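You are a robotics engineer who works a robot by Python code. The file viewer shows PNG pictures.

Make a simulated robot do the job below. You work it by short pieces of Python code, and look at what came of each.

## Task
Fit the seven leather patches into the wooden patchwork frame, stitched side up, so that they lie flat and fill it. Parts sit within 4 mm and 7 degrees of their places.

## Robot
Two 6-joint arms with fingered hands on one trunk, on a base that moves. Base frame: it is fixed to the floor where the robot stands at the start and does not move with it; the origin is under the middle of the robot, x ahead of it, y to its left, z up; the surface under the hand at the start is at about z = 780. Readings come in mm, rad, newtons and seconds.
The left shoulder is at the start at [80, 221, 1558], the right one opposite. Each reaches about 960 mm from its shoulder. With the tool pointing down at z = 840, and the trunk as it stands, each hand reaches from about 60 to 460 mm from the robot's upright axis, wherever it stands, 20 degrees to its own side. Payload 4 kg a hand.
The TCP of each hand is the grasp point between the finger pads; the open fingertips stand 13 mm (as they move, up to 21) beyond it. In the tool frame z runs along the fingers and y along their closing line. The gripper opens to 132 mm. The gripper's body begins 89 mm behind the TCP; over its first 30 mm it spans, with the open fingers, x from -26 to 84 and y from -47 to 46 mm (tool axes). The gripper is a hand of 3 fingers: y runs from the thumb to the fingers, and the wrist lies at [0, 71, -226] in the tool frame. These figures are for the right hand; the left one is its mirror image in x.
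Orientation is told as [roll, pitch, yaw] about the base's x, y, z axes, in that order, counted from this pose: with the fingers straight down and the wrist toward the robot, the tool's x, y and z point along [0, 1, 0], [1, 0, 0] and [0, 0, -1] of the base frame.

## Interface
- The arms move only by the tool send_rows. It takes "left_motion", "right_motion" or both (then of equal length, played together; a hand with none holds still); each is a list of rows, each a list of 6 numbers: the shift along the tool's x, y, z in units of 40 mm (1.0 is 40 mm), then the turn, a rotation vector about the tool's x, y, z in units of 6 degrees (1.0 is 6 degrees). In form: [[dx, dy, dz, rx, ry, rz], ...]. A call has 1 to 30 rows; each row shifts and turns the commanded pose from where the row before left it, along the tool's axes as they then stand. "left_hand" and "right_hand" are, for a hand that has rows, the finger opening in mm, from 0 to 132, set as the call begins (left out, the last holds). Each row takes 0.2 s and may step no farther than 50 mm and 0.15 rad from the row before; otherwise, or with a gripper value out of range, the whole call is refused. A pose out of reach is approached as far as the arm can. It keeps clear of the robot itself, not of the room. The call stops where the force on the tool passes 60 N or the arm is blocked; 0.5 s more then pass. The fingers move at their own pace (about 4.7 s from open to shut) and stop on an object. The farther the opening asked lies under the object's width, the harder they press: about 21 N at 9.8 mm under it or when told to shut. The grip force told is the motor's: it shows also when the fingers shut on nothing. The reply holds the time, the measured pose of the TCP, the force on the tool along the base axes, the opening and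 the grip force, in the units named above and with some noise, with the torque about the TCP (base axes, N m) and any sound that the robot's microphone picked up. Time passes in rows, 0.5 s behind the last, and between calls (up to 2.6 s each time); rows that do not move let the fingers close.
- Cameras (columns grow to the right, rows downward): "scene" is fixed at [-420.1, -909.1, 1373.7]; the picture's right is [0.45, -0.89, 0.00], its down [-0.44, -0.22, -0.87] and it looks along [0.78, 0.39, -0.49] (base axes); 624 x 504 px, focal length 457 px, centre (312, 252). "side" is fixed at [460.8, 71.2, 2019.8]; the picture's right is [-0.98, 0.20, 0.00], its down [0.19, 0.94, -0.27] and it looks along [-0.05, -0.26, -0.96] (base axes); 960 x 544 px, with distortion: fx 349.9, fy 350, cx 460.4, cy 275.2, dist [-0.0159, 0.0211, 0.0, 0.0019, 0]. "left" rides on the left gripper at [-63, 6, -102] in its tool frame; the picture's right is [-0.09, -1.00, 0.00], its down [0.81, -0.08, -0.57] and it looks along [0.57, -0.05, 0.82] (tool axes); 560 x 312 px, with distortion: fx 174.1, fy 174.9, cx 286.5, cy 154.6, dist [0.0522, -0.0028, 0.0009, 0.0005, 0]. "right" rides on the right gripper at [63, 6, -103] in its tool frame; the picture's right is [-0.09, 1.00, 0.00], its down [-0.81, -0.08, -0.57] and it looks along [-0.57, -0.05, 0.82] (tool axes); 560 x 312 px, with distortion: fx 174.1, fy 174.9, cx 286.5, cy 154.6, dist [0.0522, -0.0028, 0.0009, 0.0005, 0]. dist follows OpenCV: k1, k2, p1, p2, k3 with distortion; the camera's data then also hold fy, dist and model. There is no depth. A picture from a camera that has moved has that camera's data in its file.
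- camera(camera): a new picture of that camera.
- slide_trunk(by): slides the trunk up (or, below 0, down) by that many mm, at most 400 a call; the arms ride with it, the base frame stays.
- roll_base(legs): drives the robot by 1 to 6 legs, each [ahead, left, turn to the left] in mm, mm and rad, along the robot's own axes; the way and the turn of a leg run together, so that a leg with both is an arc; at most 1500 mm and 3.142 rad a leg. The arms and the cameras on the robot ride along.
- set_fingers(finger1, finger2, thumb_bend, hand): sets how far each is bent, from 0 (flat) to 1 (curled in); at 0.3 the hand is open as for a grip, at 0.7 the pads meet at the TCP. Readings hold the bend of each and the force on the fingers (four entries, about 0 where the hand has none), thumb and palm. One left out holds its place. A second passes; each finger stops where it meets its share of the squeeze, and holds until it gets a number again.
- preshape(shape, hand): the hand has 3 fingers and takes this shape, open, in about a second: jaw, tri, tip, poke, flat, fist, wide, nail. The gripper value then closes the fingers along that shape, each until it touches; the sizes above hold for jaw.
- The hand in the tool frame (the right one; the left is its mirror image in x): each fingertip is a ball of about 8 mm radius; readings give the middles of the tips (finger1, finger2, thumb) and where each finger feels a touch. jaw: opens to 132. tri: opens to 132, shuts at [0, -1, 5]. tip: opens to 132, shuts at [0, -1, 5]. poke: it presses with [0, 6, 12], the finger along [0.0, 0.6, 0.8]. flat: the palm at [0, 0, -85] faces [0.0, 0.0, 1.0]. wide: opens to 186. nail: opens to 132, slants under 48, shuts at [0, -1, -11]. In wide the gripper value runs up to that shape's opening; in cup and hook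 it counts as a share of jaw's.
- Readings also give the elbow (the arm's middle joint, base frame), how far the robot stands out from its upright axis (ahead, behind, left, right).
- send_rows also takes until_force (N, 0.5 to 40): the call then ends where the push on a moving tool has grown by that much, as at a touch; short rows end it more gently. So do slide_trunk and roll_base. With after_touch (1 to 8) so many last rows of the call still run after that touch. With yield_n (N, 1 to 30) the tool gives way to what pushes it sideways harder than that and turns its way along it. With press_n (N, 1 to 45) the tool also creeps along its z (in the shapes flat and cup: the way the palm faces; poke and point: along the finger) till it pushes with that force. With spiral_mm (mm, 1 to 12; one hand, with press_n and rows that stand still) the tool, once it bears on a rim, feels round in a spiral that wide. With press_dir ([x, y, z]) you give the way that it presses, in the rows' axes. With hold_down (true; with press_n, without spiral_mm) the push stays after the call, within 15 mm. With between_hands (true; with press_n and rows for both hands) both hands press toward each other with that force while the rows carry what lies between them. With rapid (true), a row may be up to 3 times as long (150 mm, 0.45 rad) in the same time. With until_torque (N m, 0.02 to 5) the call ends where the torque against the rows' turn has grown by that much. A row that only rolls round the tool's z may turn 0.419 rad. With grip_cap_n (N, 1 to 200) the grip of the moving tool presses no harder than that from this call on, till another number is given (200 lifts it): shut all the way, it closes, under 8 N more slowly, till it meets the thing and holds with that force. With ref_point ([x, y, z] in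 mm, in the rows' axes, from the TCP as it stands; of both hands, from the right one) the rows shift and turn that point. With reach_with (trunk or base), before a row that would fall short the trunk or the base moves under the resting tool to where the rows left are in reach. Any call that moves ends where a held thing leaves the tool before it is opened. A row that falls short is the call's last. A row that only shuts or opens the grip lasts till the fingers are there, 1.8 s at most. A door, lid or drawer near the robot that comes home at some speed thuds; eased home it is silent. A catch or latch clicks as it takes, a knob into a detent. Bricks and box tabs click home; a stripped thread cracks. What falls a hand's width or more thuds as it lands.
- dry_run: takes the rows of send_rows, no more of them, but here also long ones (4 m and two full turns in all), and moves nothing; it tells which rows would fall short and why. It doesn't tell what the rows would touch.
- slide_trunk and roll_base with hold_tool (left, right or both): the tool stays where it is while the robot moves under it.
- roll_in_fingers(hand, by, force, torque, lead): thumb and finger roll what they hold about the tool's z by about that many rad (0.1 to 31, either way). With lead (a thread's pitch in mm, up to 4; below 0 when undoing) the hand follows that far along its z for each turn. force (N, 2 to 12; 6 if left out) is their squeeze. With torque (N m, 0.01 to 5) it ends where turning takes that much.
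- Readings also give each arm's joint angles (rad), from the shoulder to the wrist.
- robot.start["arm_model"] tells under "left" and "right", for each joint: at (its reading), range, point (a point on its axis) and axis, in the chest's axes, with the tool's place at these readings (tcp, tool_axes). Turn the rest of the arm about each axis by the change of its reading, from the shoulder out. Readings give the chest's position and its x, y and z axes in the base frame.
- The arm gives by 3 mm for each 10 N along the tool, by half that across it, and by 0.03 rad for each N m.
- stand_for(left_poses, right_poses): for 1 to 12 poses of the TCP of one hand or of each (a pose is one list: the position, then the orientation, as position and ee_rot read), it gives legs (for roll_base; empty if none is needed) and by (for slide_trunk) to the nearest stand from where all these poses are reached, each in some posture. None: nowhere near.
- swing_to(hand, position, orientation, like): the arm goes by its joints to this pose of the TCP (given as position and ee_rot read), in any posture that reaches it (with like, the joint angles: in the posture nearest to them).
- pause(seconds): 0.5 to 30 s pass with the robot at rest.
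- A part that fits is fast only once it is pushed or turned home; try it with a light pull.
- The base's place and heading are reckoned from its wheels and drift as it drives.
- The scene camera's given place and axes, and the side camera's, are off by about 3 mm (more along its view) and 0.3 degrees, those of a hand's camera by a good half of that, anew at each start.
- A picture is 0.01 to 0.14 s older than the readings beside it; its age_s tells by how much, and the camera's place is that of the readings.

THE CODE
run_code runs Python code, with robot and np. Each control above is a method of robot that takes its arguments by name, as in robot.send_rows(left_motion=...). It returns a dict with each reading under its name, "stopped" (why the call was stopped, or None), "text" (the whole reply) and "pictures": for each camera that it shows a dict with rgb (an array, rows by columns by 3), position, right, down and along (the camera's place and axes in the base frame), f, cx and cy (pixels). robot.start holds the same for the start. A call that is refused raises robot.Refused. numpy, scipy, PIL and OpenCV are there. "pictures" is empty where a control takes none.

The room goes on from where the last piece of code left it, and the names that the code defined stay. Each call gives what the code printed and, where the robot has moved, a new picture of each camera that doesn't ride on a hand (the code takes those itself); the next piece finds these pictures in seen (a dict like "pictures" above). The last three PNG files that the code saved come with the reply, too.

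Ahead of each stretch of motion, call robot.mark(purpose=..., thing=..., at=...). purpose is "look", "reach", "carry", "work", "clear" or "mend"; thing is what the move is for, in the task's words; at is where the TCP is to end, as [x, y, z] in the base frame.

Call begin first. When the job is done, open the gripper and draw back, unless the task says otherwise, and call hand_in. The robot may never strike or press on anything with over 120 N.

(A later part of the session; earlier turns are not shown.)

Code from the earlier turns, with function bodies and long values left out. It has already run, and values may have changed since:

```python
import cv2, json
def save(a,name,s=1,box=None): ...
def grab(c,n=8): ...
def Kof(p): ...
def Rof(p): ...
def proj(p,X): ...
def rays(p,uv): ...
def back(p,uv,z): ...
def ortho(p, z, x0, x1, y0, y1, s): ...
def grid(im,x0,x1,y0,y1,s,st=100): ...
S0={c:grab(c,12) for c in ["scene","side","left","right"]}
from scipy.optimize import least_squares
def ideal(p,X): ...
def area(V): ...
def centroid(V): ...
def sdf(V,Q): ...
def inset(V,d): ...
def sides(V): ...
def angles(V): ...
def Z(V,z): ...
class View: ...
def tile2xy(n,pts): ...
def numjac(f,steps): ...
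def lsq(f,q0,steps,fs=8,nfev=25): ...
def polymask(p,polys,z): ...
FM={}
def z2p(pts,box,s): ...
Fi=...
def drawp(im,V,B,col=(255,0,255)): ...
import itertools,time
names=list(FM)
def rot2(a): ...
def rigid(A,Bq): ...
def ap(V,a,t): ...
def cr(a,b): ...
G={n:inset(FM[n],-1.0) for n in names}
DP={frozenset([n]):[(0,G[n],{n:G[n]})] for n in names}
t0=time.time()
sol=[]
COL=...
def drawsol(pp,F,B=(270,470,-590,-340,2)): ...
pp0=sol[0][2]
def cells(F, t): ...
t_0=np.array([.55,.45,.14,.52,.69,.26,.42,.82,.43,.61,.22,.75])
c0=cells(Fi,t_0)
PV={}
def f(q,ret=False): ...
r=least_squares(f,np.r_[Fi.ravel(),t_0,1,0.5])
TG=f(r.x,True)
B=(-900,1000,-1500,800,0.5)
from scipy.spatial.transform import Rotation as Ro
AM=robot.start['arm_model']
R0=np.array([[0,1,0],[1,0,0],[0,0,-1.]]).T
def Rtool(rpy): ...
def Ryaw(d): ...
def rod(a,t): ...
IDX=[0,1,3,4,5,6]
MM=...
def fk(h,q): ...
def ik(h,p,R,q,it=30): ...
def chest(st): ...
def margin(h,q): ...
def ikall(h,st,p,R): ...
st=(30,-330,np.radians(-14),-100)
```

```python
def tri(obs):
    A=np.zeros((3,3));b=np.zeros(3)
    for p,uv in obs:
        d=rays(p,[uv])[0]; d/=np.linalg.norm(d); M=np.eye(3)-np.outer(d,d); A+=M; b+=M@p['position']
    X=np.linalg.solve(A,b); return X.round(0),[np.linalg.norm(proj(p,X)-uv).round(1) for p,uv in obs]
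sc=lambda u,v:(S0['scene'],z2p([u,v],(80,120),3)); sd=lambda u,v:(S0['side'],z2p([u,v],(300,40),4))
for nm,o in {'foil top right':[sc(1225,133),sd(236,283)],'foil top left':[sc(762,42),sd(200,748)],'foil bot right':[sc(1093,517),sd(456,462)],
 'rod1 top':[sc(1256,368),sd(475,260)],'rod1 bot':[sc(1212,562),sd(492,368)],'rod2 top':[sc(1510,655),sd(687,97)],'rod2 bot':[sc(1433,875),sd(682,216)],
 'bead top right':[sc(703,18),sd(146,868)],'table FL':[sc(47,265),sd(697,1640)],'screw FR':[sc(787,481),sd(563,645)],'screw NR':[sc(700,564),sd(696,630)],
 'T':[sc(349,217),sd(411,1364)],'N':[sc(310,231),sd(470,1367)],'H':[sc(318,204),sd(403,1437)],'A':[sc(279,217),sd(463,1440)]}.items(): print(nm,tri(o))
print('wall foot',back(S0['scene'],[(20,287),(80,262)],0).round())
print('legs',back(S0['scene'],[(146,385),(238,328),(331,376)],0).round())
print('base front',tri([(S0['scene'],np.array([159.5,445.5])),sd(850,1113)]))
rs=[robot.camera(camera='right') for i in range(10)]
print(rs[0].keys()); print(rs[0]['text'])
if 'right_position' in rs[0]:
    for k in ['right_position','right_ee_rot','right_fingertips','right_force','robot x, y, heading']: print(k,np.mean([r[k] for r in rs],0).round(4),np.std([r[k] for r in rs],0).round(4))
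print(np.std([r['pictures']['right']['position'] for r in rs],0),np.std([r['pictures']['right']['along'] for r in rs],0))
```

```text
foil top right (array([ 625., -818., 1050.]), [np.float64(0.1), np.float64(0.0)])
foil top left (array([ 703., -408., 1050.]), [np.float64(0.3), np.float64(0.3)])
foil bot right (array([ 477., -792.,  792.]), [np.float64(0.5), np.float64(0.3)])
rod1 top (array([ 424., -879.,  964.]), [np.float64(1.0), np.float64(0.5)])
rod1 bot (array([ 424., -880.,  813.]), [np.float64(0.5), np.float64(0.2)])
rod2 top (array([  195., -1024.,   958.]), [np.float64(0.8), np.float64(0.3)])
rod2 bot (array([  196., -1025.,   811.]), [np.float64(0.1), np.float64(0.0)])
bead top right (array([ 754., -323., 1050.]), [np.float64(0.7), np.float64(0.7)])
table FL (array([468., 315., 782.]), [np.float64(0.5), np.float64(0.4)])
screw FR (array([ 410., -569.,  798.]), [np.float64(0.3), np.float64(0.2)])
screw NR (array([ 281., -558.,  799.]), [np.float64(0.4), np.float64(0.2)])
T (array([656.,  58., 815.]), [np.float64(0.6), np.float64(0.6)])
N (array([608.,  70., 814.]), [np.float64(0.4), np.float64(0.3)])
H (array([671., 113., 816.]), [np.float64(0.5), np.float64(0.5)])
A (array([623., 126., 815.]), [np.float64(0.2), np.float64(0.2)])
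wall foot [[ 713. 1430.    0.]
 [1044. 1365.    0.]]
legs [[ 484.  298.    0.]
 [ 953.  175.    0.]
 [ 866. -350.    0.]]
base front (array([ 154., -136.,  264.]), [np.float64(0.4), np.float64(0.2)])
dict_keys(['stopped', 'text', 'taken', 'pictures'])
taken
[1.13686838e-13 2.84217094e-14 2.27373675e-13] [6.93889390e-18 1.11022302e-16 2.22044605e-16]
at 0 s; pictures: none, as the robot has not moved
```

```python
def best(h,st,p,yw):
    o=[q for q in ikall(h,st,p,Ryaw(yw)) if q[4]<0]
    if not o: return None
    q=max(o,key=lambda q:margin(h,q)[0]); return q
tasksA=[('right',(421,-146,802),168),('right',(411,-430,802),161),('right',(401,-288,802),163),('right',(322,-531,802),165),
('left',(621,10,802),-42),('left',(621,10,860),-42),('left',(369,-400,802),57),('left',(648,192,802),163),('left',(342,-488,808),-19),('left',(342,-488,840),-19)]
for st in [(119,-325,-14,0),(140,-300,-14,0),(110,-300,-22,0),(125,-310,-22,0),(125,-310,-22,20)]:
    s=(st[0],st[1],np.radians(st[2]),st[3]); print(st)
    for h,p,yw in tasksA:
        q=best(h,s,p,yw); print('   ',h,p,yw,None if q is None else (q.round(2).tolist(),round(float(margin(h,q)[0]),2)))
tasksB=[('right',(539,-942,802),35),('right',(539,-942,802),212),('right',(380,-533,812),-15),('right',(380,-533,840),-15),('right',(380,-533,812),161),('right',(242,-881,802),-79),('right',(242,-881,840),-79),('right',(402,-483,840),-15),('right',(371,-726,840),-62),('right',(350,-438,812),165)]
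for st in [(160,-500,-14,0),(160,-560,-14,0),(130,-480,-22,0)]:
    s=(st[0],st[1],np.radians(st[2]),st[3]); print(st)
    for h,p,yw in tasksB:
        q=best(h,s,p,yw); print('   ',h,p,yw,None if q is None else (q.round(2).tolist(),round(float(margin(h,q)[0]),2)))
```

```text
(119, -325, -14, 0)
    right (421, -146, 802) 168 ([-1.36, 0.45, 0.58, -0.82, -1.02, -1.37], 0.43)
    right (411, -430, 802) 161 ([-0.88, -0.26, 1.46, -0.73, -0.91, -1.79], 0.89)
    right (401, -288, 802) 163 ([-1.24, -0.01, 1.22, -0.75, -1.12, -1.54], 0.63)
    right (322, -531, 802) 165 ([-0.61, -0.57, 1.65, -0.71, -0.62, -2.02], 0.59)
    left (621, 10, 802) -42 ([0.45, 0.27, 0.87, -0.55, -1.59, -0.82], 0.41)
    left (621, 10, 860) -42 ([0.45, 0.18, 1.18, -0.56, -1.78, -0.94], 0.23)
    left (369, -400, 802) 57 ([-0.7, -0.21, 1.42, 0.76, -1.06, 1.61], 0.94)
    left (648, 192, 802) 163 ([1.05, 0.45, 0.58, 0.84, -0.87, 1.53], 0.43)
    left (342, -488, 808) -19 ([-0.94, 0.21, 0.97, 0.51, -1.67, 0.78], 0.34)
    left (342, -488, 840) -19 ([-0.94, 0.16, 1.14, 0.52, -1.78, 0.84], 0.23)
(140, -300, -14, 0)
    right (421, -146, 802) 168 ([-1.38, 0.3, 0.82, -0.78, -1.09, -1.43], 0.49)
    right (411, -430, 802) 161 ([-0.85, -0.34, 1.52, -0.74, -0.88, -1.81], 0.82)
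    right (401, -288, 802) 163 ([-1.25, -0.1, 1.32, -0.75, -1.13, -1.54], 0.62)
    right (322, -531, 802) 165 ([-0.44, -0.63, 1.67, -0.64, -0.49, -2.2], 0.53)
    left (621, 10, 802) -42 ([0.4, 0.18, 0.99, -0.53, -1.65, -0.8], 0.36)
    left (621, 10, 860) -42 ([0.4, 0.1, 1.27, -0.54, -1.82, -0.91], 0.18)
    left (369, -400, 802) 57 ([-0.82, -0.19, 1.4, 0.75, -0.99, 1.71], 0.96)
    left (648, 192, 802) 163 ([1.04, 0.3, 0.82, 0.79, -0.93, 1.62], 0.67)
    left (342, -488, 808) -19 ([-1.01, 0.26, 0.89, 0.54, -1.62, 0.82], 0.39)
    left (342, -488, 840) -19 ([-1.01, 0.21, 1.07, 0.55, -1.73, 0.88], 0.28)
(110, -300, -22, 0)
    right (421, -146, 802) 168 ([-1.4, 0.44, 0.59, -0.83, -0.95, -1.44], 0.44)
    right (411, -430, 802) 161 ([-0.86, -0.2, 1.41, -0.69, -0.82, -1.95], 0.95)
    right (401, -288, 802) 163 ([-1.24, 0.01, 1.2, -0.75, -1.03, -1.65], 0.63)
    right (322, -531, 802) 165 ([-0.51, -0.49, 1.62, -0.5, -0.52, -2.4], 0.6)
    left (621, 10, 802) -42 ([0.59, 0.2, 0.96, -0.55, -1.62, -0.83], 0.39)
    left (621, 10, 860) -42 ([0.59, 0.12, 1.25, -0.56, -1.8, -0.95], 0.21)
    left (369, -400, 802) 57 ([-0.63, -0.23, 1.44, 0.75, -1.02, 1.66], 0.92)
    left (648, 192, 802) 163 ([1.21, 0.37, 0.71, 0.81, -0.92, 1.56], 0.56)
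    left (342, -488, 808) -19 ([-0.85, 0.2, 0.98, 0.53, -1.65, 0.81], 0.35)
    left (342, -488, 840) -19 ([-0.85, 0.15, 1.15, 0.54, -1.76, 0.87], 0.25)
(125, -310, -22, 0)
    right (421, -146, 802) 168 ([-1.44, 0.45, 0.58, -0.83, -0.98, -1.41], 0.43)
    right (411, -430, 802) 161 ([-0.92, -0.22, 1.43, -0.71, -0.85, -1.89], 0.93)
    right (401, -288, 802) 163 ([-1.29, 0.01, 1.21, -0.75, -1.07, -1.61], 0.57)
    right (322, -531, 802) 165 ([-0.59, -0.52, 1.63, -0.59, -0.55, -2.25], 0.63)
    left (621, 10, 802) -42 ([0.62, 0.16, 1.01, -0.56, -1.61, -0.87], 0.39)
    left (621, 10, 860) -42 ([0.62, 0.09, 1.29, -0.58, -1.79, -0.98], 0.22)
    left (369, -400, 802) 57 ([-0.66, -0.27, 1.47, 0.75, -1.0, 1.68], 0.88)
    left (648, 192, 802) 163 ([1.25, 0.36, 0.73, 0.81, -0.95, 1.54], 0.58)
    left (342, -488, 808) -19 ([-0.87, 0.15, 1.04, 0.54, -1.66, 0.84], 0.35)
    left (342, -488, 840) -19 ([-0.87, 0.11, 1.2, 0.55, -1.75, 0.9], 0.25)
(125, -310, -22, 20)
    right (421, -146, 802) 168 None
    right (411, -430, 802) 161 ([-0.92, -0.19, 1.34, -0.74, -0.81, -1.83], 0.94)
    right (401, -288, 802) 163 ([-1.29, 0.04, 1.11, -0.78, -1.01, -1.55], 0.57)
    right (322, -531, 802) 165 ([-0.59, -0.49, 1.55, -0.64, -0.51, -2.19], 0.66)
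    left (621, 10, 802) -42 ([0.62, 0.2, 0.89, -0.56, -1.54, -0.82], 0.46)
    left (621, 10, 860) -42 ([0.62, 0.11, 1.2, -0.57, -1.73, -0.94], 0.28)
    left (369, -400, 802) 57 ([-0.66, -0.24, 1.38, 0.78, -0.95, 1.63], 0.91)
    left (648, 192, 802) 163 ([1.25, 0.44, 0.52, 0.88, -0.86, 1.42], 0.37)
    left (342, -488, 808) -19 ([-0.87, 0.19, 0.93, 0.54, -1.59, 0.8], 0.42)
    left (342, -488, 840) -19 ([-0.87, 0.13, 1.11, 0.55, -1.69, 0.87], 0.31)
(160, -500, -14, 0)
    right (539, -942, 802) 35 ([0.15, 0.33, 0.77, -0.58, -1.53, -0.86], 0.48)
    right (539, -942, 802) 212 ([0.46, 0.12, 1.07, 0.76, -1.09, 1.54], 0.92)
    right (380, -533, 812) -15 ([-0.84, -0.09, 1.34, 0.52, -1.73, 0.82], 0.28)
    right (380, -533, 840) -15 ([-0.84, -0.12, 1.46, 0.53, -1.81, 0.86], 0.2)
    right (380, -533, 812) 161 ([-1.29, -0.26, 1.49, -0.74, -1.2, -1.49], 0.57)
    right (242, -881, 802) -79 ([1.03, -0.3, 1.49, 0.07, -1.89, 0.11], 0.11)
    right (242, -881, 840) -79 ([1.03, -0.34, 1.64, 0.07, -2.0, 0.12], 0.0)
    right (402, -483, 840) -15 ([-0.92, 0.01, 1.33, 0.56, -1.76, 0.93], 0.25)
    right (371, -726, 840) -62 ([0.02, -0.35, 1.65, 0.5, -1.8, 0.8], 0.21)
    right (350, -438, 812) 165 ([-1.52, -0.07, 1.33, -0.72, -1.31, -1.39], 0.35)
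(160, -560, -14, 0)
    right (539, -942, 802) 35 ([0.02, 0.25, 0.89, -0.52, -1.63, -0.78], 0.38)
    right (539, -942, 802) 212 ([0.33, 0.01, 1.2, 0.75, -1.02, 1.66], 0.99)
    right (380, -533, 812) -15 ([-0.98, 0.01, 1.23, 0.58, -1.65, 0.93], 0.35)
    right (380, -533, 840) -15 ([-0.98, -0.02, 1.36, 0.58, -1.73, 0.98], 0.28)
    right (380, -533, 812) 161 ([-1.39, -0.12, 1.37, -0.73, -1.27, -1.43], 0.48)
    right (242, -881, 802) -79 ([0.93, -0.43, 1.58, 0.14, -1.84, 0.2], 0.17)
    right (242, -881, 840) -79 ([0.93, -0.48, 1.73, 0.14, -1.94, 0.21], 0.06)
    right (402, -483, 840) -15 ([-1.04, 0.12, 1.19, 0.6, -1.68, 1.01], 0.33)
    right (371, -726, 840) -62 ([-0.25, -0.37, 1.67, 0.61, -1.65, 1.03], 0.35)
    right (350, -438, 812) 165 ([-1.56, 0.09, 1.14, -0.72, -1.32, -1.34], 0.3)
(130, -480, -22, 0)
    right (539, -942, 802) 35 None
    right (539, -942, 802) 212 ([0.27, 0.33, 0.77, 0.8, -0.99, 1.52], 0.62)
    right (380, -533, 812) -15 ([-0.84, 0.03, 1.21, 0.45, -1.78, 0.69], 0.22)
    right (380, -533, 840) -15 ([-0.84, -0.0, 1.34, 0.46, -1.87, 0.73], 0.14)
    right (380, -533, 812) 161 ([-1.2, -0.2, 1.45, -0.74, -1.05, -1.68], 0.67)
    right (242, -881, 802) -79 ([0.69, -0.19, 1.4, 0.2, -1.88, 0.3], 0.12)
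    right (242, -881, 840) -79 ([0.69, -0.23, 1.56, 0.21, -2.0, 0.33], 0.01)
    right (402, -483, 840) -15 ([-0.93, 0.12, 1.19, 0.5, -1.81, 0.8], 0.2)
    right (371, -726, 840) -62 ([-0.11, -0.19, 1.52, 0.5, -1.83, 0.82], 0.18)
    right (350, -438, 812) 165 ([-1.46, -0.05, 1.31, -0.74, -1.18, -1.53], 0.41)
at 0 s; pictures: none, as the robot has not moved
```

```python
last=robot.start
CMD={h:np.r_[last[h+'_position'],0.,0.,0.] for h in ('left','right')}   # x y z yaw(deg) tilt rotvec x,y (deg, base axes)
LOG=[]
def Rc6(c): return Ro.from_rotvec(np.radians([c[4],c[5],0])).as_matrix()@Ryaw(c[3])
def full(w): return np.r_[w,np.zeros(6-len(w))].astype(float)
def dense(wps,blend=40):
    W=[full(w) for w in wps]; pts=[W[0]]
    nrm=lambda d:max(np.linalg.norm(d[:3]),np.linalg.norm(d[3:])*2,1e-6)
    for i in range(1,len(W)):
        if i<len(W)-1:
            a=W[i]+(W[i-1]-W[i])*min(0.5,blend/nrm(W[i-1]-W[i])); b=W[i]+(W[i+1]-W[i])*min(0.5,blend/nrm(W[i+1]-W[i]))
            s=pts[-1]; pts+=[s+(a-s)*t for t in np.linspace(0,1,60)[1:]]
            pts+=[(1-t)**2*a+2*t*(1-t)*W[i]+t*t*b for t in np.linspace(0,1,60)[1:]]
        else:
            s=pts[-1]; pts+=[s+(W[i]-s)*t for t in np.linspace(0,1,60)[1:]]
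    return np.array(pts)
def plen(D,v,w):
    d=np.diff(D,axis=0); return np.r_[0,np.cumsum(((np.linalg.norm(d[:,:3],axis=1)/v)**4+(np.linalg.norm(d[:,3:],axis=1)/w)**4)**.25+1e-9)]
def prof(n,r0,r1):
    i=np.arange(n); return np.minimum(1,np.minimum((i+1)/(r0+1),(n-i)/(r1+1)))
def plan(paths,v=32,w=8.3,r0=3,r1=3,blend=40,nmin=1):
    Ds={h:dense([CMD[h]]+list(p),blend) for h,p in paths.items()}; Ls={h:plen(D,v,w) for h,D in Ds.items()}
    L=max(l[-1] for l in Ls.values()); n=nmin
    while prof(n,r0,r1).sum()<L: n+=1
    u=np.cumsum(prof(n,r0,r1)); u/=u[-1]
    return {h:np.array([np.interp(u*Ls[h][-1],Ls[h],Ds[h][:,k]) for k in range(6)]).T for h in Ds}
def torows(c0,S):
    rows=[]
    for c in S:
        R=Rc6(c0); rows.append(np.r_[R.T@(c[:3]-c0[:3])/40,np.degrees(Ro.from_matrix(R.T@Rc6(c)).as_rotvec())/6].tolist()); c0=c
    return rows
def stand():
    x,y,hd=last['robot x, y, heading']; return (x,y,hd,last['chest position'][2]-1557)
def meas(h,r=None):
    r=r or last; R=Rtool(r[h+'_ee_rot']); zt=-R[:,2]; ax=np.cross([0,0,1],zt); s=np.linalg.norm(ax); rv=ax/(s+1e-12)*np.arcsin(s)
    Ry=Ro.from_rotvec(rv).as_matrix().T@R; yw=np.degrees(np.arctan2(Ry[1,1],Ry[0,1])); yw=CMD[h][3]+(yw-CMD[h][3]+180)%360-180
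    return np.r_[r[h+'_position'],yw,np.degrees(rv[:2])]
def show(h):
    print(h,'t',last['time_s'],'stop',last['stopped'],'cmd',CMD[h].round(1),'meas',meas(h).round(2),'F',last[h+'_force'],'open',last[h+'_opening'],'gf',last[h+'_finger_force'],last[h+'_finger forces'],'tips',last[h+'_fingertips'],'q',last[h+'_joint angles'])
def extra(r):
    ks=set(r.keys()); return [l for l in r['text'].split('\n') if l.split(':')[0] not in ks or 'sound' in l]
def run(S,hands=None,**kw):
    global last
    n=len(next(iter(S.values()))); k=int(np.ceil(n/30)); cuts=np.linspace(0,n,k+1).round().astype(int)
    for a,b in zip(cuts[:-1],cuts[1:]):
        args={h+'_motion':torows(CMD[h],S[h][a:b]) for h in S}
        if hands and a==0: args.update({h+'_hand':float(o) for h,o in hands.items()})
        last=robot.send_rows(**args,**kw); LOG.append({k:v for k,v in last.items() if k!='pictures'})
        for h in S: CMD[h]=S[h][b-1].copy()
        if extra(last): print(extra(last))
        if last['stopped']:
            for h in S: CMD[h]=meas(h)
            break
    for h in S: show(h)
    return last
def quadpts(a,b,c,d,n=30):
    u=np.linspace(0,1,n)[:,None,None]; v=np.linspace(0,1,n)[None,:,None]; a,b,c,d=map(np.array,(a,b,c,d))
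    return ((a*(1-u)+b*u)*(1-v)+(d*(1-u)+c*u)*v).reshape(-1,3)
seg=lambda a,b,n=20:np.linspace(a,b,n)
cube=lambda x,y,z:np.array([[x+i,y+j,k] for i in(-10,0,10) for j in(-10,0,10) for k in np.linspace(782,z,5)])
OBS={'foil':quadpts((477,-792,780),(556,-380,780),(703,-408,1050),(625,-818,1050)),'bead':quadpts((612,-287,780),(712,120,780),(855,85,1050),(754,-323,1050)),
'rod1':seg((426,-880,780),(426,-880,964)),'rod2':seg((197,-1025,780),(197,-1025,960)),
'letters':np.vstack([cube(656,58,810),cube(608,71,810),cube(671,113,810),cube(623,126,810)]+[cube(x,y,818) for x,y in [(525,-182),(511,-234),(559,-247),(572,-194)]]),
'holder':np.vstack([seg((515,150,812),(470,-50,812))]),'beads':np.vstack([cube(368,-865,815),cube(352,-930,812),cube(426,-880,815)])}
def caps(h,st,q,c,op=70):
    ch,Rc=chest(st); _,_,pts,_=fk(h,q); pts=pts@Rc.T+ch; R=Rc6(c); sx=1 if h=='right' else -1
    T=lambda x,y,z:c[:3]+R@[sx*x,y,z]
    return {'upper':(pts[1],pts[2],60),'fore':(pts[3],pts[4],45),'wrist':(pts[4],pts[5],58),'body':(T(0,30,-170),T(0,0,-115),47),'cam':(T(40,6,-118),T(66,6,-115),24),
      'f1':(T(12,38,-85),T(12,op/2+8,13),11),'f2':(T(-12,38,-85),T(-12,op/2+8,13),11),'th':(T(0,-38,-85),T(0,-op/2-8,13),11)}
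def pdist(a,b,Pp):
    d=b-a; t=np.clip((Pp-a)@d/(d@d),0,1); return np.linalg.norm(Pp-a-t[:,None]*d,axis=1).min()
def check(S,st=None,q0=None,op=70,sts=None):
    st=st or stand(); n=len(next(iter(S.values()))); allc={}; qe={}
    for h in ('left','right'):
        q=np.array(last[h+'_joint angles'])[IDX] if not q0 or h not in q0 else q0[h]
        mm=(9,);cl={};allc[h]=[];dq=0
        for i in range(n):
            c=S[h][i] if h in S else CMD[h]; s_=sts[i] if sts is not None else st
            ch,Rc=chest(s_); qn,ok=ik(h,Rc.T@(c[:3]-ch),Rc.T@Rc6(c),q); dq=max(dq,np.abs(qn-q).max()); q=qn
            m=margin(h,q); m=(round(float(m[0]),2) if ok else -9,int(m[1]),i); mm=min(mm,m)
            cs=caps(h,s_,q,c,op); allc[h].append(cs)
            if h in S:
                for o,Pp in OBS.items():
                    for k,(a,b,r) in cs.items():
                        d=round(pdist(a,b,Pp)-r)
                        if d<cl.get(o,(60,))[0]: cl[o]=(d,k,i)
        qe[h]=q
        if h in S: print(h,'rows',n,'joint margin',mm,'max dq',round(dq,2),'clear',cl)
    md=min((round(pdist(a,b,seg(a2,b2,8))-r-r2),k,k2,i) for i in range(n) for k,(a,b,r) in allc['left'][i].items() for k2,(a2,b2,r2) in allc['right'][i].items())
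    print('arm-arm',md); return qe
def dry(S): print(robot.dry_run(**{h+'_motion':torows(CMD[h],S[h][:30]) for h in S})['text'])
S=plan({'left':[(560,0,975,-20),(618,14,890,-42)],'right':[(520,-222,905,45),(423,-143,860,168)]})
qe=check(S); dry(S)
stA=np.array([135,-298,np.radians(-16),0])
sts=np.linspace(stand(),stA,15)
check({h:np.repeat(S[h][-1:],15,0) for h in S},q0=qe,sts=sts)
```

```text
left rows 24 joint margin (-9, 2, 14) max dq 0.23 clear {'bead': (55, 'f2', 23), 'letters': (59, 'th', 23)}
right rows 24 joint margin (-0.04, 4, 3) max dq 0.14 clear {'bead': (47, 'f2', 0), 'letters': (41, 'th', 15)}
arm-arm (-12, 'cam', 'wrist', 8)
left hand would fall short: row 7, 8, 15, 16, 17, 18, 19, 20, 21, 22, 23 (row 7: joint 5 at its end (1 is at the shoulder); short by 9.0 mm and 0.035 rad; no clear posture reaches the last pose from here; it does with the base 318.0 mm ahead and -318.0 to the left; with reach_with the robot looks for a place from which the rows are in reach)
right hand would fall short: row 2, 3, 4, 9, 11, 13, 15, 16, 17, 18, 19, 20, 21, 22 (row 2: joint 5 at its end (1 is at the shoulder); short by 8.0 mm and 0.07 rad; another posture of the arm reaches the last pose; with reach_with the robot looks for a place from which the rows are in reach)
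left fingertips at the last pose, as now bent (base frame): [[662.0, -43.0, 887.0], [678.0, -26.0, 887.0], [560.0, 65.0, 888.0]]
right fingertips at the last pose, as now bent (base frame): [[346.0, -138.0, 857.0], [351.0, -115.0, 857.0], [494.0, -157.0, 858.0]]
left rows 15 joint margin (-9, 2, 0) max dq 0.2 clear {'bead': (55, 'f2', 0), 'letters': (59, 'th', 0)}
right rows 15 joint margin (0.48, 0, 14) max dq 0.1 clear {'letters': (50, 'th', 0)}
arm-arm (118, 'cam', 'body', 0)
at 0 s; pictures: scene, side
```

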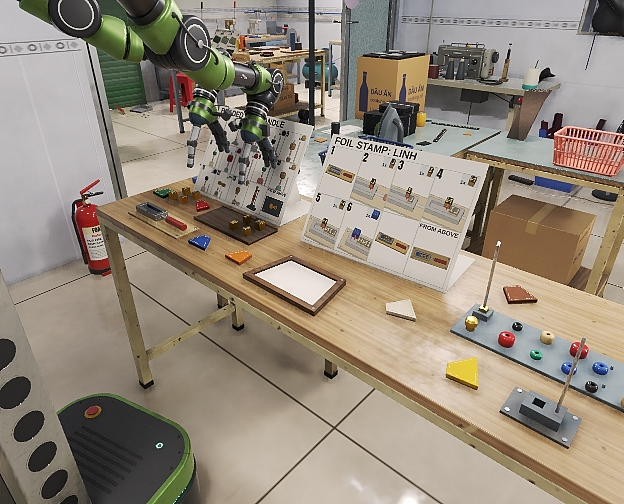

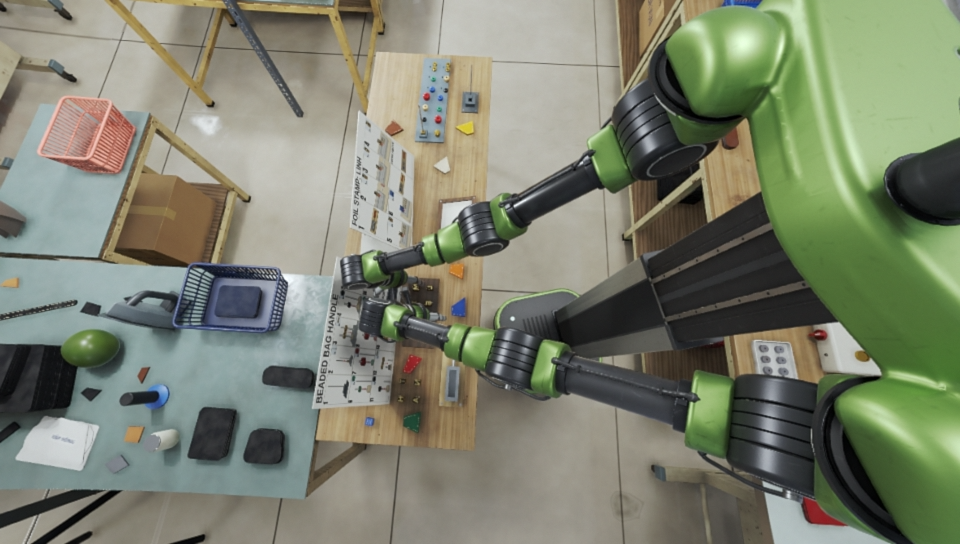

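```python
for lp,rp in [([(560,-10,945,-30),(580,60,920,-42)],[(575,-228,905,35),(500,-222,880,100),(423,-143,860,168)]),
              ([(555,20,935,-35),(575,110,915,-42)],[(575,-232,900,35),(500,-230,878,100),(423,-143,860,168)])]:
    S=plan({'left':lp,'right':rp},w=7.5)
    qe=check(S); dry(S)
    check({h:np.repeat(S[h][-1:],15,0) for h in S},q0=qe,sts=sts); print()
```

```text
left rows 26 joint margin (0.09, 4, 11) max dq 0.13 clear {}
right rows 26 joint margin (0.02, 4, 0) max dq 0.12 clear {'bead': (45, 'f2', 0), 'letters': (30, 'th', 18)}
arm-arm (-9, 'cam', 'wrist', 10)
every row is in reach
left fingertips at the last pose, as now bent (base frame): [[625.0, 2.0, 917.0], [641.0, 20.0, 917.0], [522.0, 111.0, 918.0]]
right fingertips at the last pose, as now bent (base frame): [[347.0, -138.0, 857.0], [352.0, -115.0, 857.0], [495.0, -157.0, 858.0]]
left rows 15 joint margin (-0.07, 4, 5) max dq 0.33 clear {}
right rows 15 joint margin (0.48, 0, 14) max dq 0.1 clear {'letters': (50, 'th', 0)}
arm-arm (-5, 'upper', 'wrist', 14)

left rows 26 joint margin (0.02, 4, 12) max dq 0.12 clear {}
right rows 26 joint margin (0.02, 4, 0) max dq 0.12 clear {'bead': (45, 'f2', 0), 'letters': (29, 'th', 18)}
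arm-arm (9, 'cam', 'cam', 1)
every row is in reach
left fingertips at the last pose, as now bent (base frame): [[620.0, 53.0, 912.0], [636.0, 70.0, 912.0], [517.0, 161.0, 913.0]]
right fingertips at the last pose, as now bent (base frame): [[347.0, -138.0, 856.0], [352.0, -115.0, 856.0], [495.0, -158.0, 857.0]]
left rows 15 joint margin (-0.03, 4, 5) max dq 0.18 clear {}
right rows 15 joint margin (0.48, 0, 14) max dq 0.1 clear {'letters': (50, 'th', 0)}
arm-arm (-5, 'upper', 'wrist', 14)
at 0 s; pictures: scene, side
```

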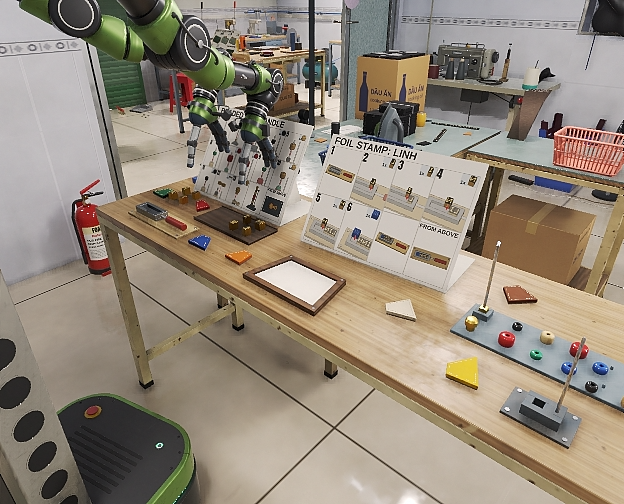

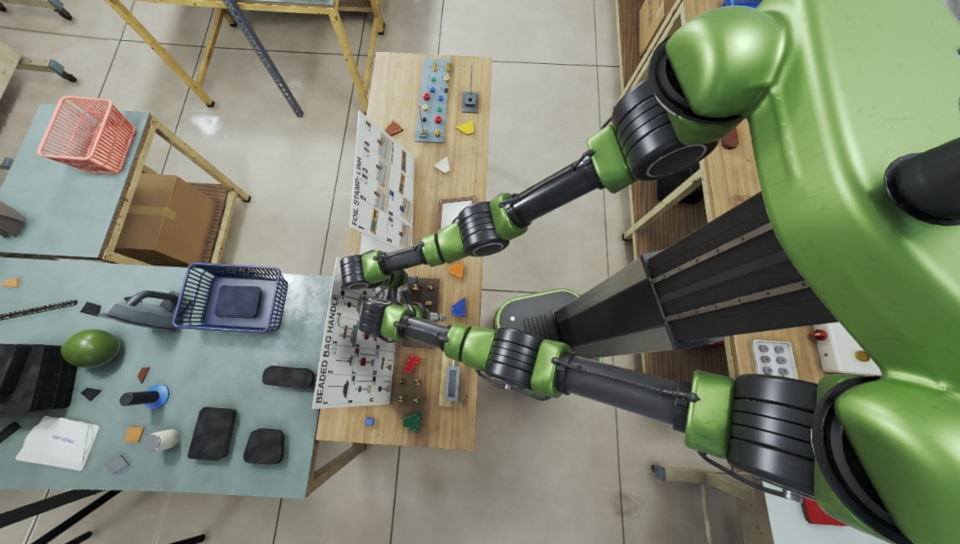

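```python
S=plan({'left':[(545,40,935,-40),(575,110,908,-55)],'right':[(575,-232,900,35),(500,-230,882,100),(423,-144,852,168)]},w=7.5)
qe=check(S); dry(S)
keep={h:CMD[h].copy() for h in CMD}
for h in S: CMD[h]=S[h][-1].copy()
S2=plan({'right':[(423,-144,802,168),(423,-144,840,168),(417,-280,845,163)]}); qe2=check(S2,q0=qe)
check({'left':np.repeat(S['left'][-1:],15,0),'right':np.repeat(S2['right'][-1:],15,0)},q0=qe2,sts=sts)
CMD.update(keep)
```

```text
left rows 26 joint margin (-0.04, 4, 11) max dq 0.1 clear {}
right rows 26 joint margin (0.02, 4, 0) max dq 0.12 clear {'bead': (45, 'f2', 0), 'letters': (27, 'th', 19)}
arm-arm (9, 'cam', 'cam', 1)
left hand would fall short: row 9, 11, 13, 15 (row 9: joint 5 at its end (1 is at the shoulder); short by 9.0 mm and 0.052 rad; another posture of the arm reaches the last pose; with reach_with the robot looks for a place from which the rows are in reach)
left fingertips at the last pose, as now bent (base frame): [[605.0, 43.0, 906.0], [625.0, 57.0, 906.0], [530.0, 172.0, 907.0]]
right fingertips at the last pose, as now bent (base frame): [[346.0, -139.0, 848.0], [351.0, -116.0, 848.0], [495.0, -159.0, 849.0]]
right rows 10 joint margin (0.11, 5, 9) max dq 0.12 clear {'letters': (30, 'th', 5)}
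arm-arm (160, 'cam', 'wrist', 0)
left rows 15 joint margin (0.07, 4, 4) max dq 0.17 clear {}
right rows 15 joint margin (0.11, 5, 0) max dq 0.13 clear {'letters': (55, 'th', 0)}
arm-arm (90, 'upper', 'wrist', 14)
at 0 s; pictures: scene, side
```

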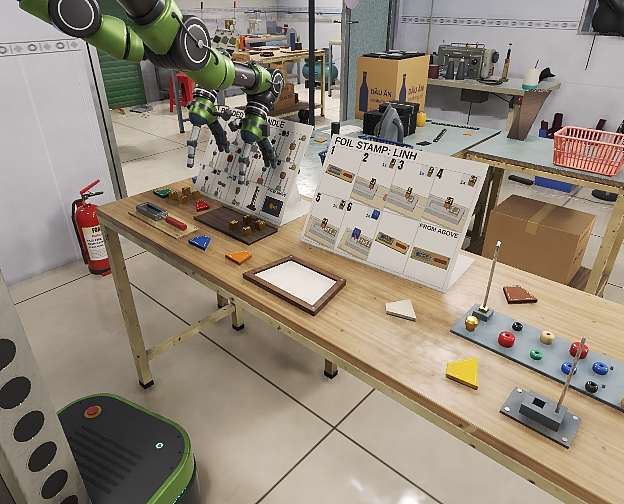

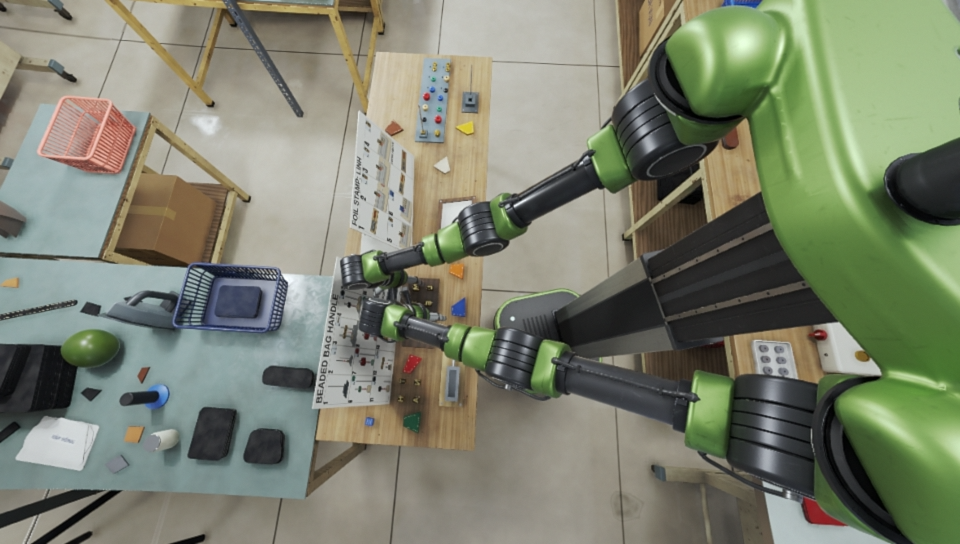

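```python
GE={'blue':(0,2),'yellow':(2,0),'brown':(2,0),'red':(3,1),'cream':(0,2),'green':(2,0),'orange':(0,2)}  # finger edge, thumb edge
def grasp(n,V,near):
    fe,te=GE[n]; e=V[(fe+1)%4]-V[fe]; e/=np.linalg.norm(e); ny=np.array([e[1],-e[0]])
    fs=sorted([V[fe]@e,V[(fe+1)%4]@e]); ts=sorted([V[te]@e,V[(te+1)%4]@e]); c=centroid(V)@e
    for m in (9,8,7,6,5,4,3):
        lo=max(fs[0]+12+m,ts[0]+m); hi=min(fs[1]-12-m,ts[1]-m)
        if lo<=hi: break
    s=np.clip(c,lo,hi); a,b=V[te],V[(te+1)%4]; pt=a+(b-a)*(s-a@e)/((b-a)@e); w=(V[fe]-pt)@ny
    yw=np.degrees(np.arctan2(ny[1],ny[0])); yw=near+(yw-near+180)%360-180
    return pt+ny*w/2,yw,w,m
for n in names: print(n,grasp(n,PV[n],0),grasp(n,TG[n][0],0))
g,yw,w,m=grasp('blue',PV['blue'],168)
S=plan({'left':[(552,15,920,-36),(575,110,908,-55)],'right':[(575,-232,900,35),(500,-230,882,100),(g[0],g[1],848,yw)]},w=7.5)
qe=check(S); t=robot.dry_run(**{h+'_motion':torows(CMD[h],S[h]) for h in S})['text']; print(t)
if t.startswith('every row'):
    robot.mark(purpose='reach',thing='blue leather patch',at=[float(g[0]),float(g[1]),803.0])
    run(S,{'right':66,'left':54})
    H={}; H['blue_h']=grab('right'); H['left_park']=grab('left'); H['side1']=grab('side'); H['scene1']=grab('scene')
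    save(np.vstack([H['blue_h']['rgb'],H['left_park']['rgb']]),'hands.png',2)
```

```text
green (array([651.49914576, 191.50453045]), np.float64(163.8647944558919), np.float64(53.78696372585724), 9) (array([ 339.02298795, -486.8715889 ]), np.float64(-19.77871859239815), np.float64(53.47157646591081), 9)
red (array([621.1478227 ,   9.38114702]), np.float64(-34.47406034772496), np.float64(36.098972395531206), 9) (array([ 368.80248592, -399.68786453]), np.float64(64.77209442489863), np.float64(35.49659250133898), 9)
blue (array([ 425.56606623, -143.6727799 ]), np.float64(167.55919186972312), np.float64(48.774397818904575), 9) (array([ 415.39512804, -429.08629897]), np.float64(160.22128140760185), np.float64(48.047545942587675), 9)
orange (array([ 403.44244423, -288.33400035]), np.float64(162.71931917856853), np.float64(48.24512015043222), 9) (array([ 324.92680275, -532.0515263 ]), np.float64(164.913515120336), np.float64(49.590247658034535), 9)
cream (array([ 368.5951397 , -722.03849613]), np.float64(-63.06795763493564), np.float64(57.9078893382553), 9) (array([ 354.03337715, -439.37950009]), np.float64(164.913515120336), np.float64(57.55627522957703), 9)
yellow (array([ 241.00642553, -877.79110204]), np.float64(-79.1578302378969), np.float64(50.83285417685212), 9) (array([ 398.63697462, -481.69989192]), np.float64(-15.40434723514332), np.float64(52.268403790030945), 9)
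brown (array([ 542.03558714, -941.72658841]), np.float64(35.52116591288083), np.float64(56.88471584224329), 6) (array([ 381.94526483, -534.33564203]), np.float64(-15.404347235143405), np.float64(56.48934111930248), 6)
left rows 26 joint margin (0.1, 4, 9) max dq 0.12 clear {}
right rows 26 joint margin (0.02, 4, 0) max dq 0.12 clear {'bead': (45, 'f2', 0), 'letters': (25, 'th', 19)}
arm-arm (8, 'cam', 'cam', 1)
every row is in reach
left fingertips at the last pose, as now bent (base frame): [[605.0, 43.0, 906.0], [625.0, 57.0, 906.0], [529.0, 172.0, 907.0]]
right fingertips at the last pose, as now bent (base frame): [[349.0, -138.0, 844.0], [354.0, -115.0, 844.0], [497.0, -159.0, 845.0]]
left t 6.7 stop None cmd [575. 110. 908. -55.   0.   0.] meas [ 5.715e+02  1.110e+02  9.097e+02 -5.483e+01  9.000e-02  7.000e-02] F [-0.2, -0.1, 0.2] open 53.2 gf 0.2 [0.0, 0.0, 0.0, 0.0, 0.0, 0.0] tips [[-12.0, 35.0, 6.6], [12.3, 34.8, 6.2], [-0.5, -36.6, 3.7]] q [-0.307, 0.578, 0.0, 0.724, -0.421, -1.864, -0.656]
right t 6.7 stop None cmd [ 425.6 -143.7  848.   167.6    0.     0. ] meas [ 4.2500e+02 -1.4380e+02  8.4940e+02  1.6759e+02  2.0000e-02  1.1000e-01] F [-0.1, 0.2, -0.4] open 65.6 gf 0.0 [0.1, 0.0, 0.0, 0.0, 0.0, 0.0] tips [[12.0, 40.7, 4.4], [-11.8, 41.2, 4.3], [0.6, -41.7, 4.1]] q [-0.328, -0.204, 0.0, 1.569, -0.482, -0.801, -2.36]
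at 7 s; pictures: scene, side, hands.png
```

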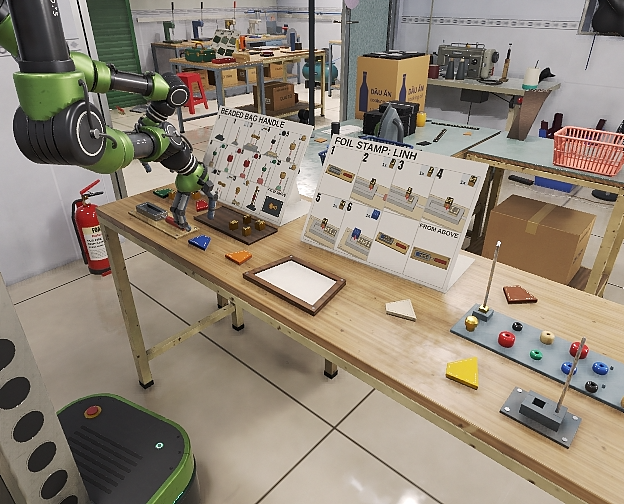

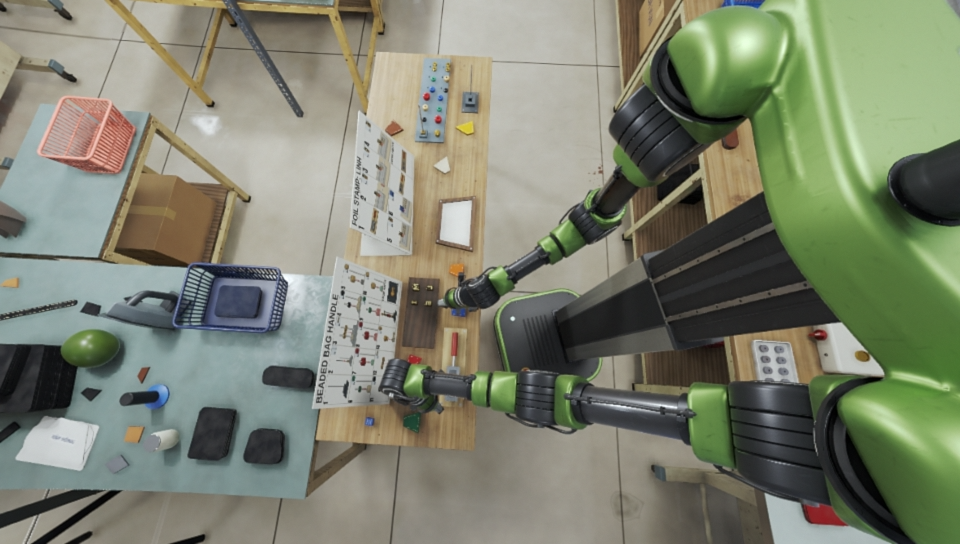

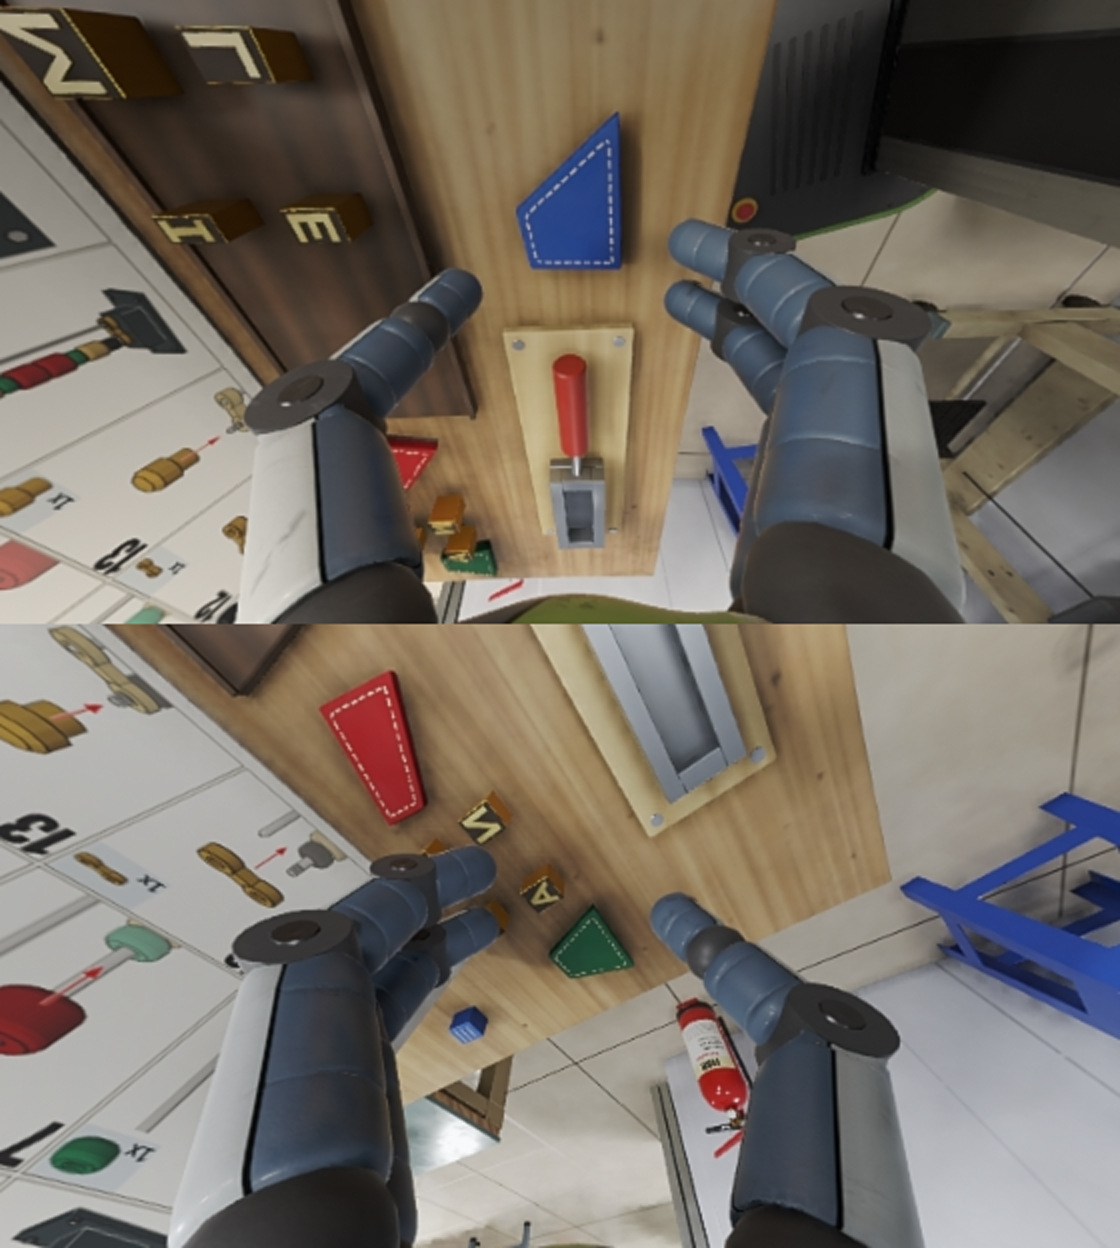

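```python
np.set_printoptions(suppress=True,linewidth=200)
print(last['text'])
def fitfree(p,V,zt,th=9,mk=None,margin=7,fitth=True):
    for it in range(2):
        vw=View(p,V,zt,margin=margin,maskfn=mk,ss=2)
        f=lambda q:np.r_[vw.res(q[:8].reshape(4,2),zt,q[8],q[10],ins=q[9]),(q[8]-th)*(3 if fitth else 300)]
        r=lsq(f,np.r_[V.ravel(),th,4.3,0.6],[0.1]*10+[0.03]); V=r.x[:8].reshape(4,2)
    print(V.round(1).tolist(),sides(V).round(1),angles(V).round(1),r.x[8:].round(2),np.sqrt(np.mean(r.fun**2)).round(1))
    return V
def overlay(p,polys,box,s=6):
    a=cv2.resize(p['rgb'][box[1]:box[3],box[0]:box[2]],None,fx=s,fy=s,interpolation=cv2.INTER_CUBIC)
    for X,col in polys:
        Xd=np.vstack([seg(X[i],X[(i+1)%len(X)],12) for i in range(len(X))])
        uv=(proj(p,Xd)-box[:2]+.5)*s-.5
        cv2.polylines(a,[np.round(uv*16).astype(np.int32)],False,col,1,cv2.LINE_AA,4)
    return a
Vb={}
for k,p in [('h',H['blue_h']),('l0',S0['left'])]:
    Vb[k]=fitfree(p,PV['blue']+[-1.5,0],789)
for i in range(4): 
    obs=[(p,proj(p,Z(Vb[k],789))[i]) for k,p in [('h',H['blue_h']),('l0',S0['left'])]]; print(tri(obs))
Vr={k:fitfree(p,PV['red']+[0,3],789) for k,p in [('p',H['left_park']),('l0',S0['left'])]}
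for i in range(4): 
    obs=[(p,proj(p,Z(Vr[k],789))[i]) for k,p in [('p',H['left_park']),('l0',S0['left'])]]; print(tri(obs))
Vg=fitfree(H['left_park'],PV['green']+[0,3],789,margin=5)
p=H['blue_h']; Rm=Rtool(last['right_ee_rot']); tips=np.array(last['right_position'])+np.array(last['right_fingertips'])@Rm.T
def circ(p,c,r):
    d=c-p['position']; d/=np.linalg.norm(d); a=np.cross(d,[0,0,1]); a/=np.linalg.norm(a); b=np.cross(d,a)
    t=np.linspace(0,2*np.pi,24,endpoint=False); return c+r*(np.outer(np.cos(t),a)+np.outer(np.sin(t),b))
save(overlay(p,[(Z(Vb['h'],789),(255,0,255))]+[(circ(p,t,8),(0,255,0)) for t in tips],(180,40,420,200)),'o.png')
p=H['left_park']; Rm=Rtool(last['left_ee_rot']); tips=np.array(last['left_position'])+np.array(last['left_fingertips'])@Rm.T
save(overlay(p,[(Z(Vr['p'],789),(255,0,255)),(Z(Vg,789),(255,0,255))]+[(circ(p,t,8),(0,255,0)) for t in tips],(140,10,400,200)),'o2.png')
```

```text
time_s: 6.7
left_position: [571.5, 111.0, 909.7]
left_ee_rot: [0.0, 0.002, -0.957]
left_force: [-0.2, -0.1, 0.2]
left_wrist_torque: [0.03, -0.04, -0.01]
left_opening: 53.2
left_finger_force: 0.2
left_shape: jaw
left_bend: [0.54, 0.54, 0.54]
left_finger forces: [0.0, 0.0, 0.0, 0.0, 0.0, 0.0]
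left_fingertips: [[-12.0, 35.0, 6.6], [12.3, 34.8, 6.2], [-0.5, -36.6, 3.7]]
left_joint angles: [-0.307, 0.578, 0.0, 0.724, -0.421, -1.864, -0.656]
left_elbow: [302.4, 148.0, 1264.3]
right_position: [425.0, -143.8, 849.4]
right_ee_rot: [0.0, -0.002, 2.925]
right_force: [-0.1, 0.2, -0.4]
right_wrist_torque: [-0.01, -0.02, 0.0]
right_opening: 65.6
right_finger_force: 0.0
right_shape: jaw
right_bend: [0.5, 0.5, 0.5]
right_finger forces: [0.1, 0.0, 0.0, 0.0, 0.0, 0.0]
right_fingertips: [[12.0, 40.7, 4.4], [-11.8, 41.2, 4.3], [0.6, -41.7, 4.1]]
right_joint angles: [-0.328, -0.204, 0.0, 1.569, -0.482, -0.801, -2.36]
right_elbow: [40.2, -233.3, 1180.9]
left joints allow a turn about the tool's z of: [2.269, -3.665]
right joints allow a turn about the tool's z of: [2.443, -0.349]
trunk travel left (down, up): [-811.0, 29.0]
robot x, y, heading: [-0.3, -6.0, -0.002]
stands out: [675.0, 290.0, 310.0, 312.0]
chest position: [4.0, -1.6, 1557.9]
chest axes: [[1.0, 0.0, -0.0021], [0.0, 1.0, 0.0003], [0.0021, -0.0003, 1.0]]
[[408.8, -114.1], [393.9, -181.9], [448.7, -158.2], [452.5, -128.6]] [69.4 59.7 29.9 46.1] [ 84.   54.3 120.7 101. ] [9.44 3.84 0.5 ] 13.9
[[405.5, -111.3], [390.3, -181.3], [446.7, -156.7], [450.6, -126.3]] [71.6 61.6 30.6 47.5] [ 83.8  54.2 120.8 101.1] [5.87 4.19 0.44] 12.5
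(array([ 408., -113.,  790.]), [np.float64(1.8), np.float64(1.3)])
(array([ 394., -182.,  794.]), [np.float64(1.3), np.float64(0.9)])
(array([ 448., -158.,  791.]), [np.float64(1.2), np.float64(0.9)])
(array([ 452., -128.,  790.]), [np.float64(1.4), np.float64(1.0)])
[[655.8, 28.9], [630.7, 39.9], [580.9, -2.0], [620.3, -23.4]] [27.4 65.1 44.9 63.2] [ 79.6 116.2  68.6  95.6] [8.95 4.08 0.47] 10.0
[[656.0, 33.4], [631.5, 44.7], [581.7, 2.7], [620.7, -18.7]] [27.  65.1 44.5 62.9] [ 80.6 115.2  68.8  95.5] [8.28 3.95 0.45] 8.4
(array([654.,  30., 794.]), [np.float64(0.6), np.float64(0.4)])
(array([629.,  41., 794.]), [np.float64(0.8), np.float64(0.5)])
(array([581.,  -0., 794.]), [np.float64(1.0), np.float64(0.5)])
(array([619., -21., 794.]), [np.float64(0.8), np.float64(0.4)])
[[675.9, 173.3], [680.1, 202.4], [636.0, 234.0], [617.0, 170.7]] [29.4 54.2 66.1 59. ] [100.5 117.7  71.   70.8] [10.81  3.84  0.41] 9.5
at 7 s; pictures: o.png, o2.png
```

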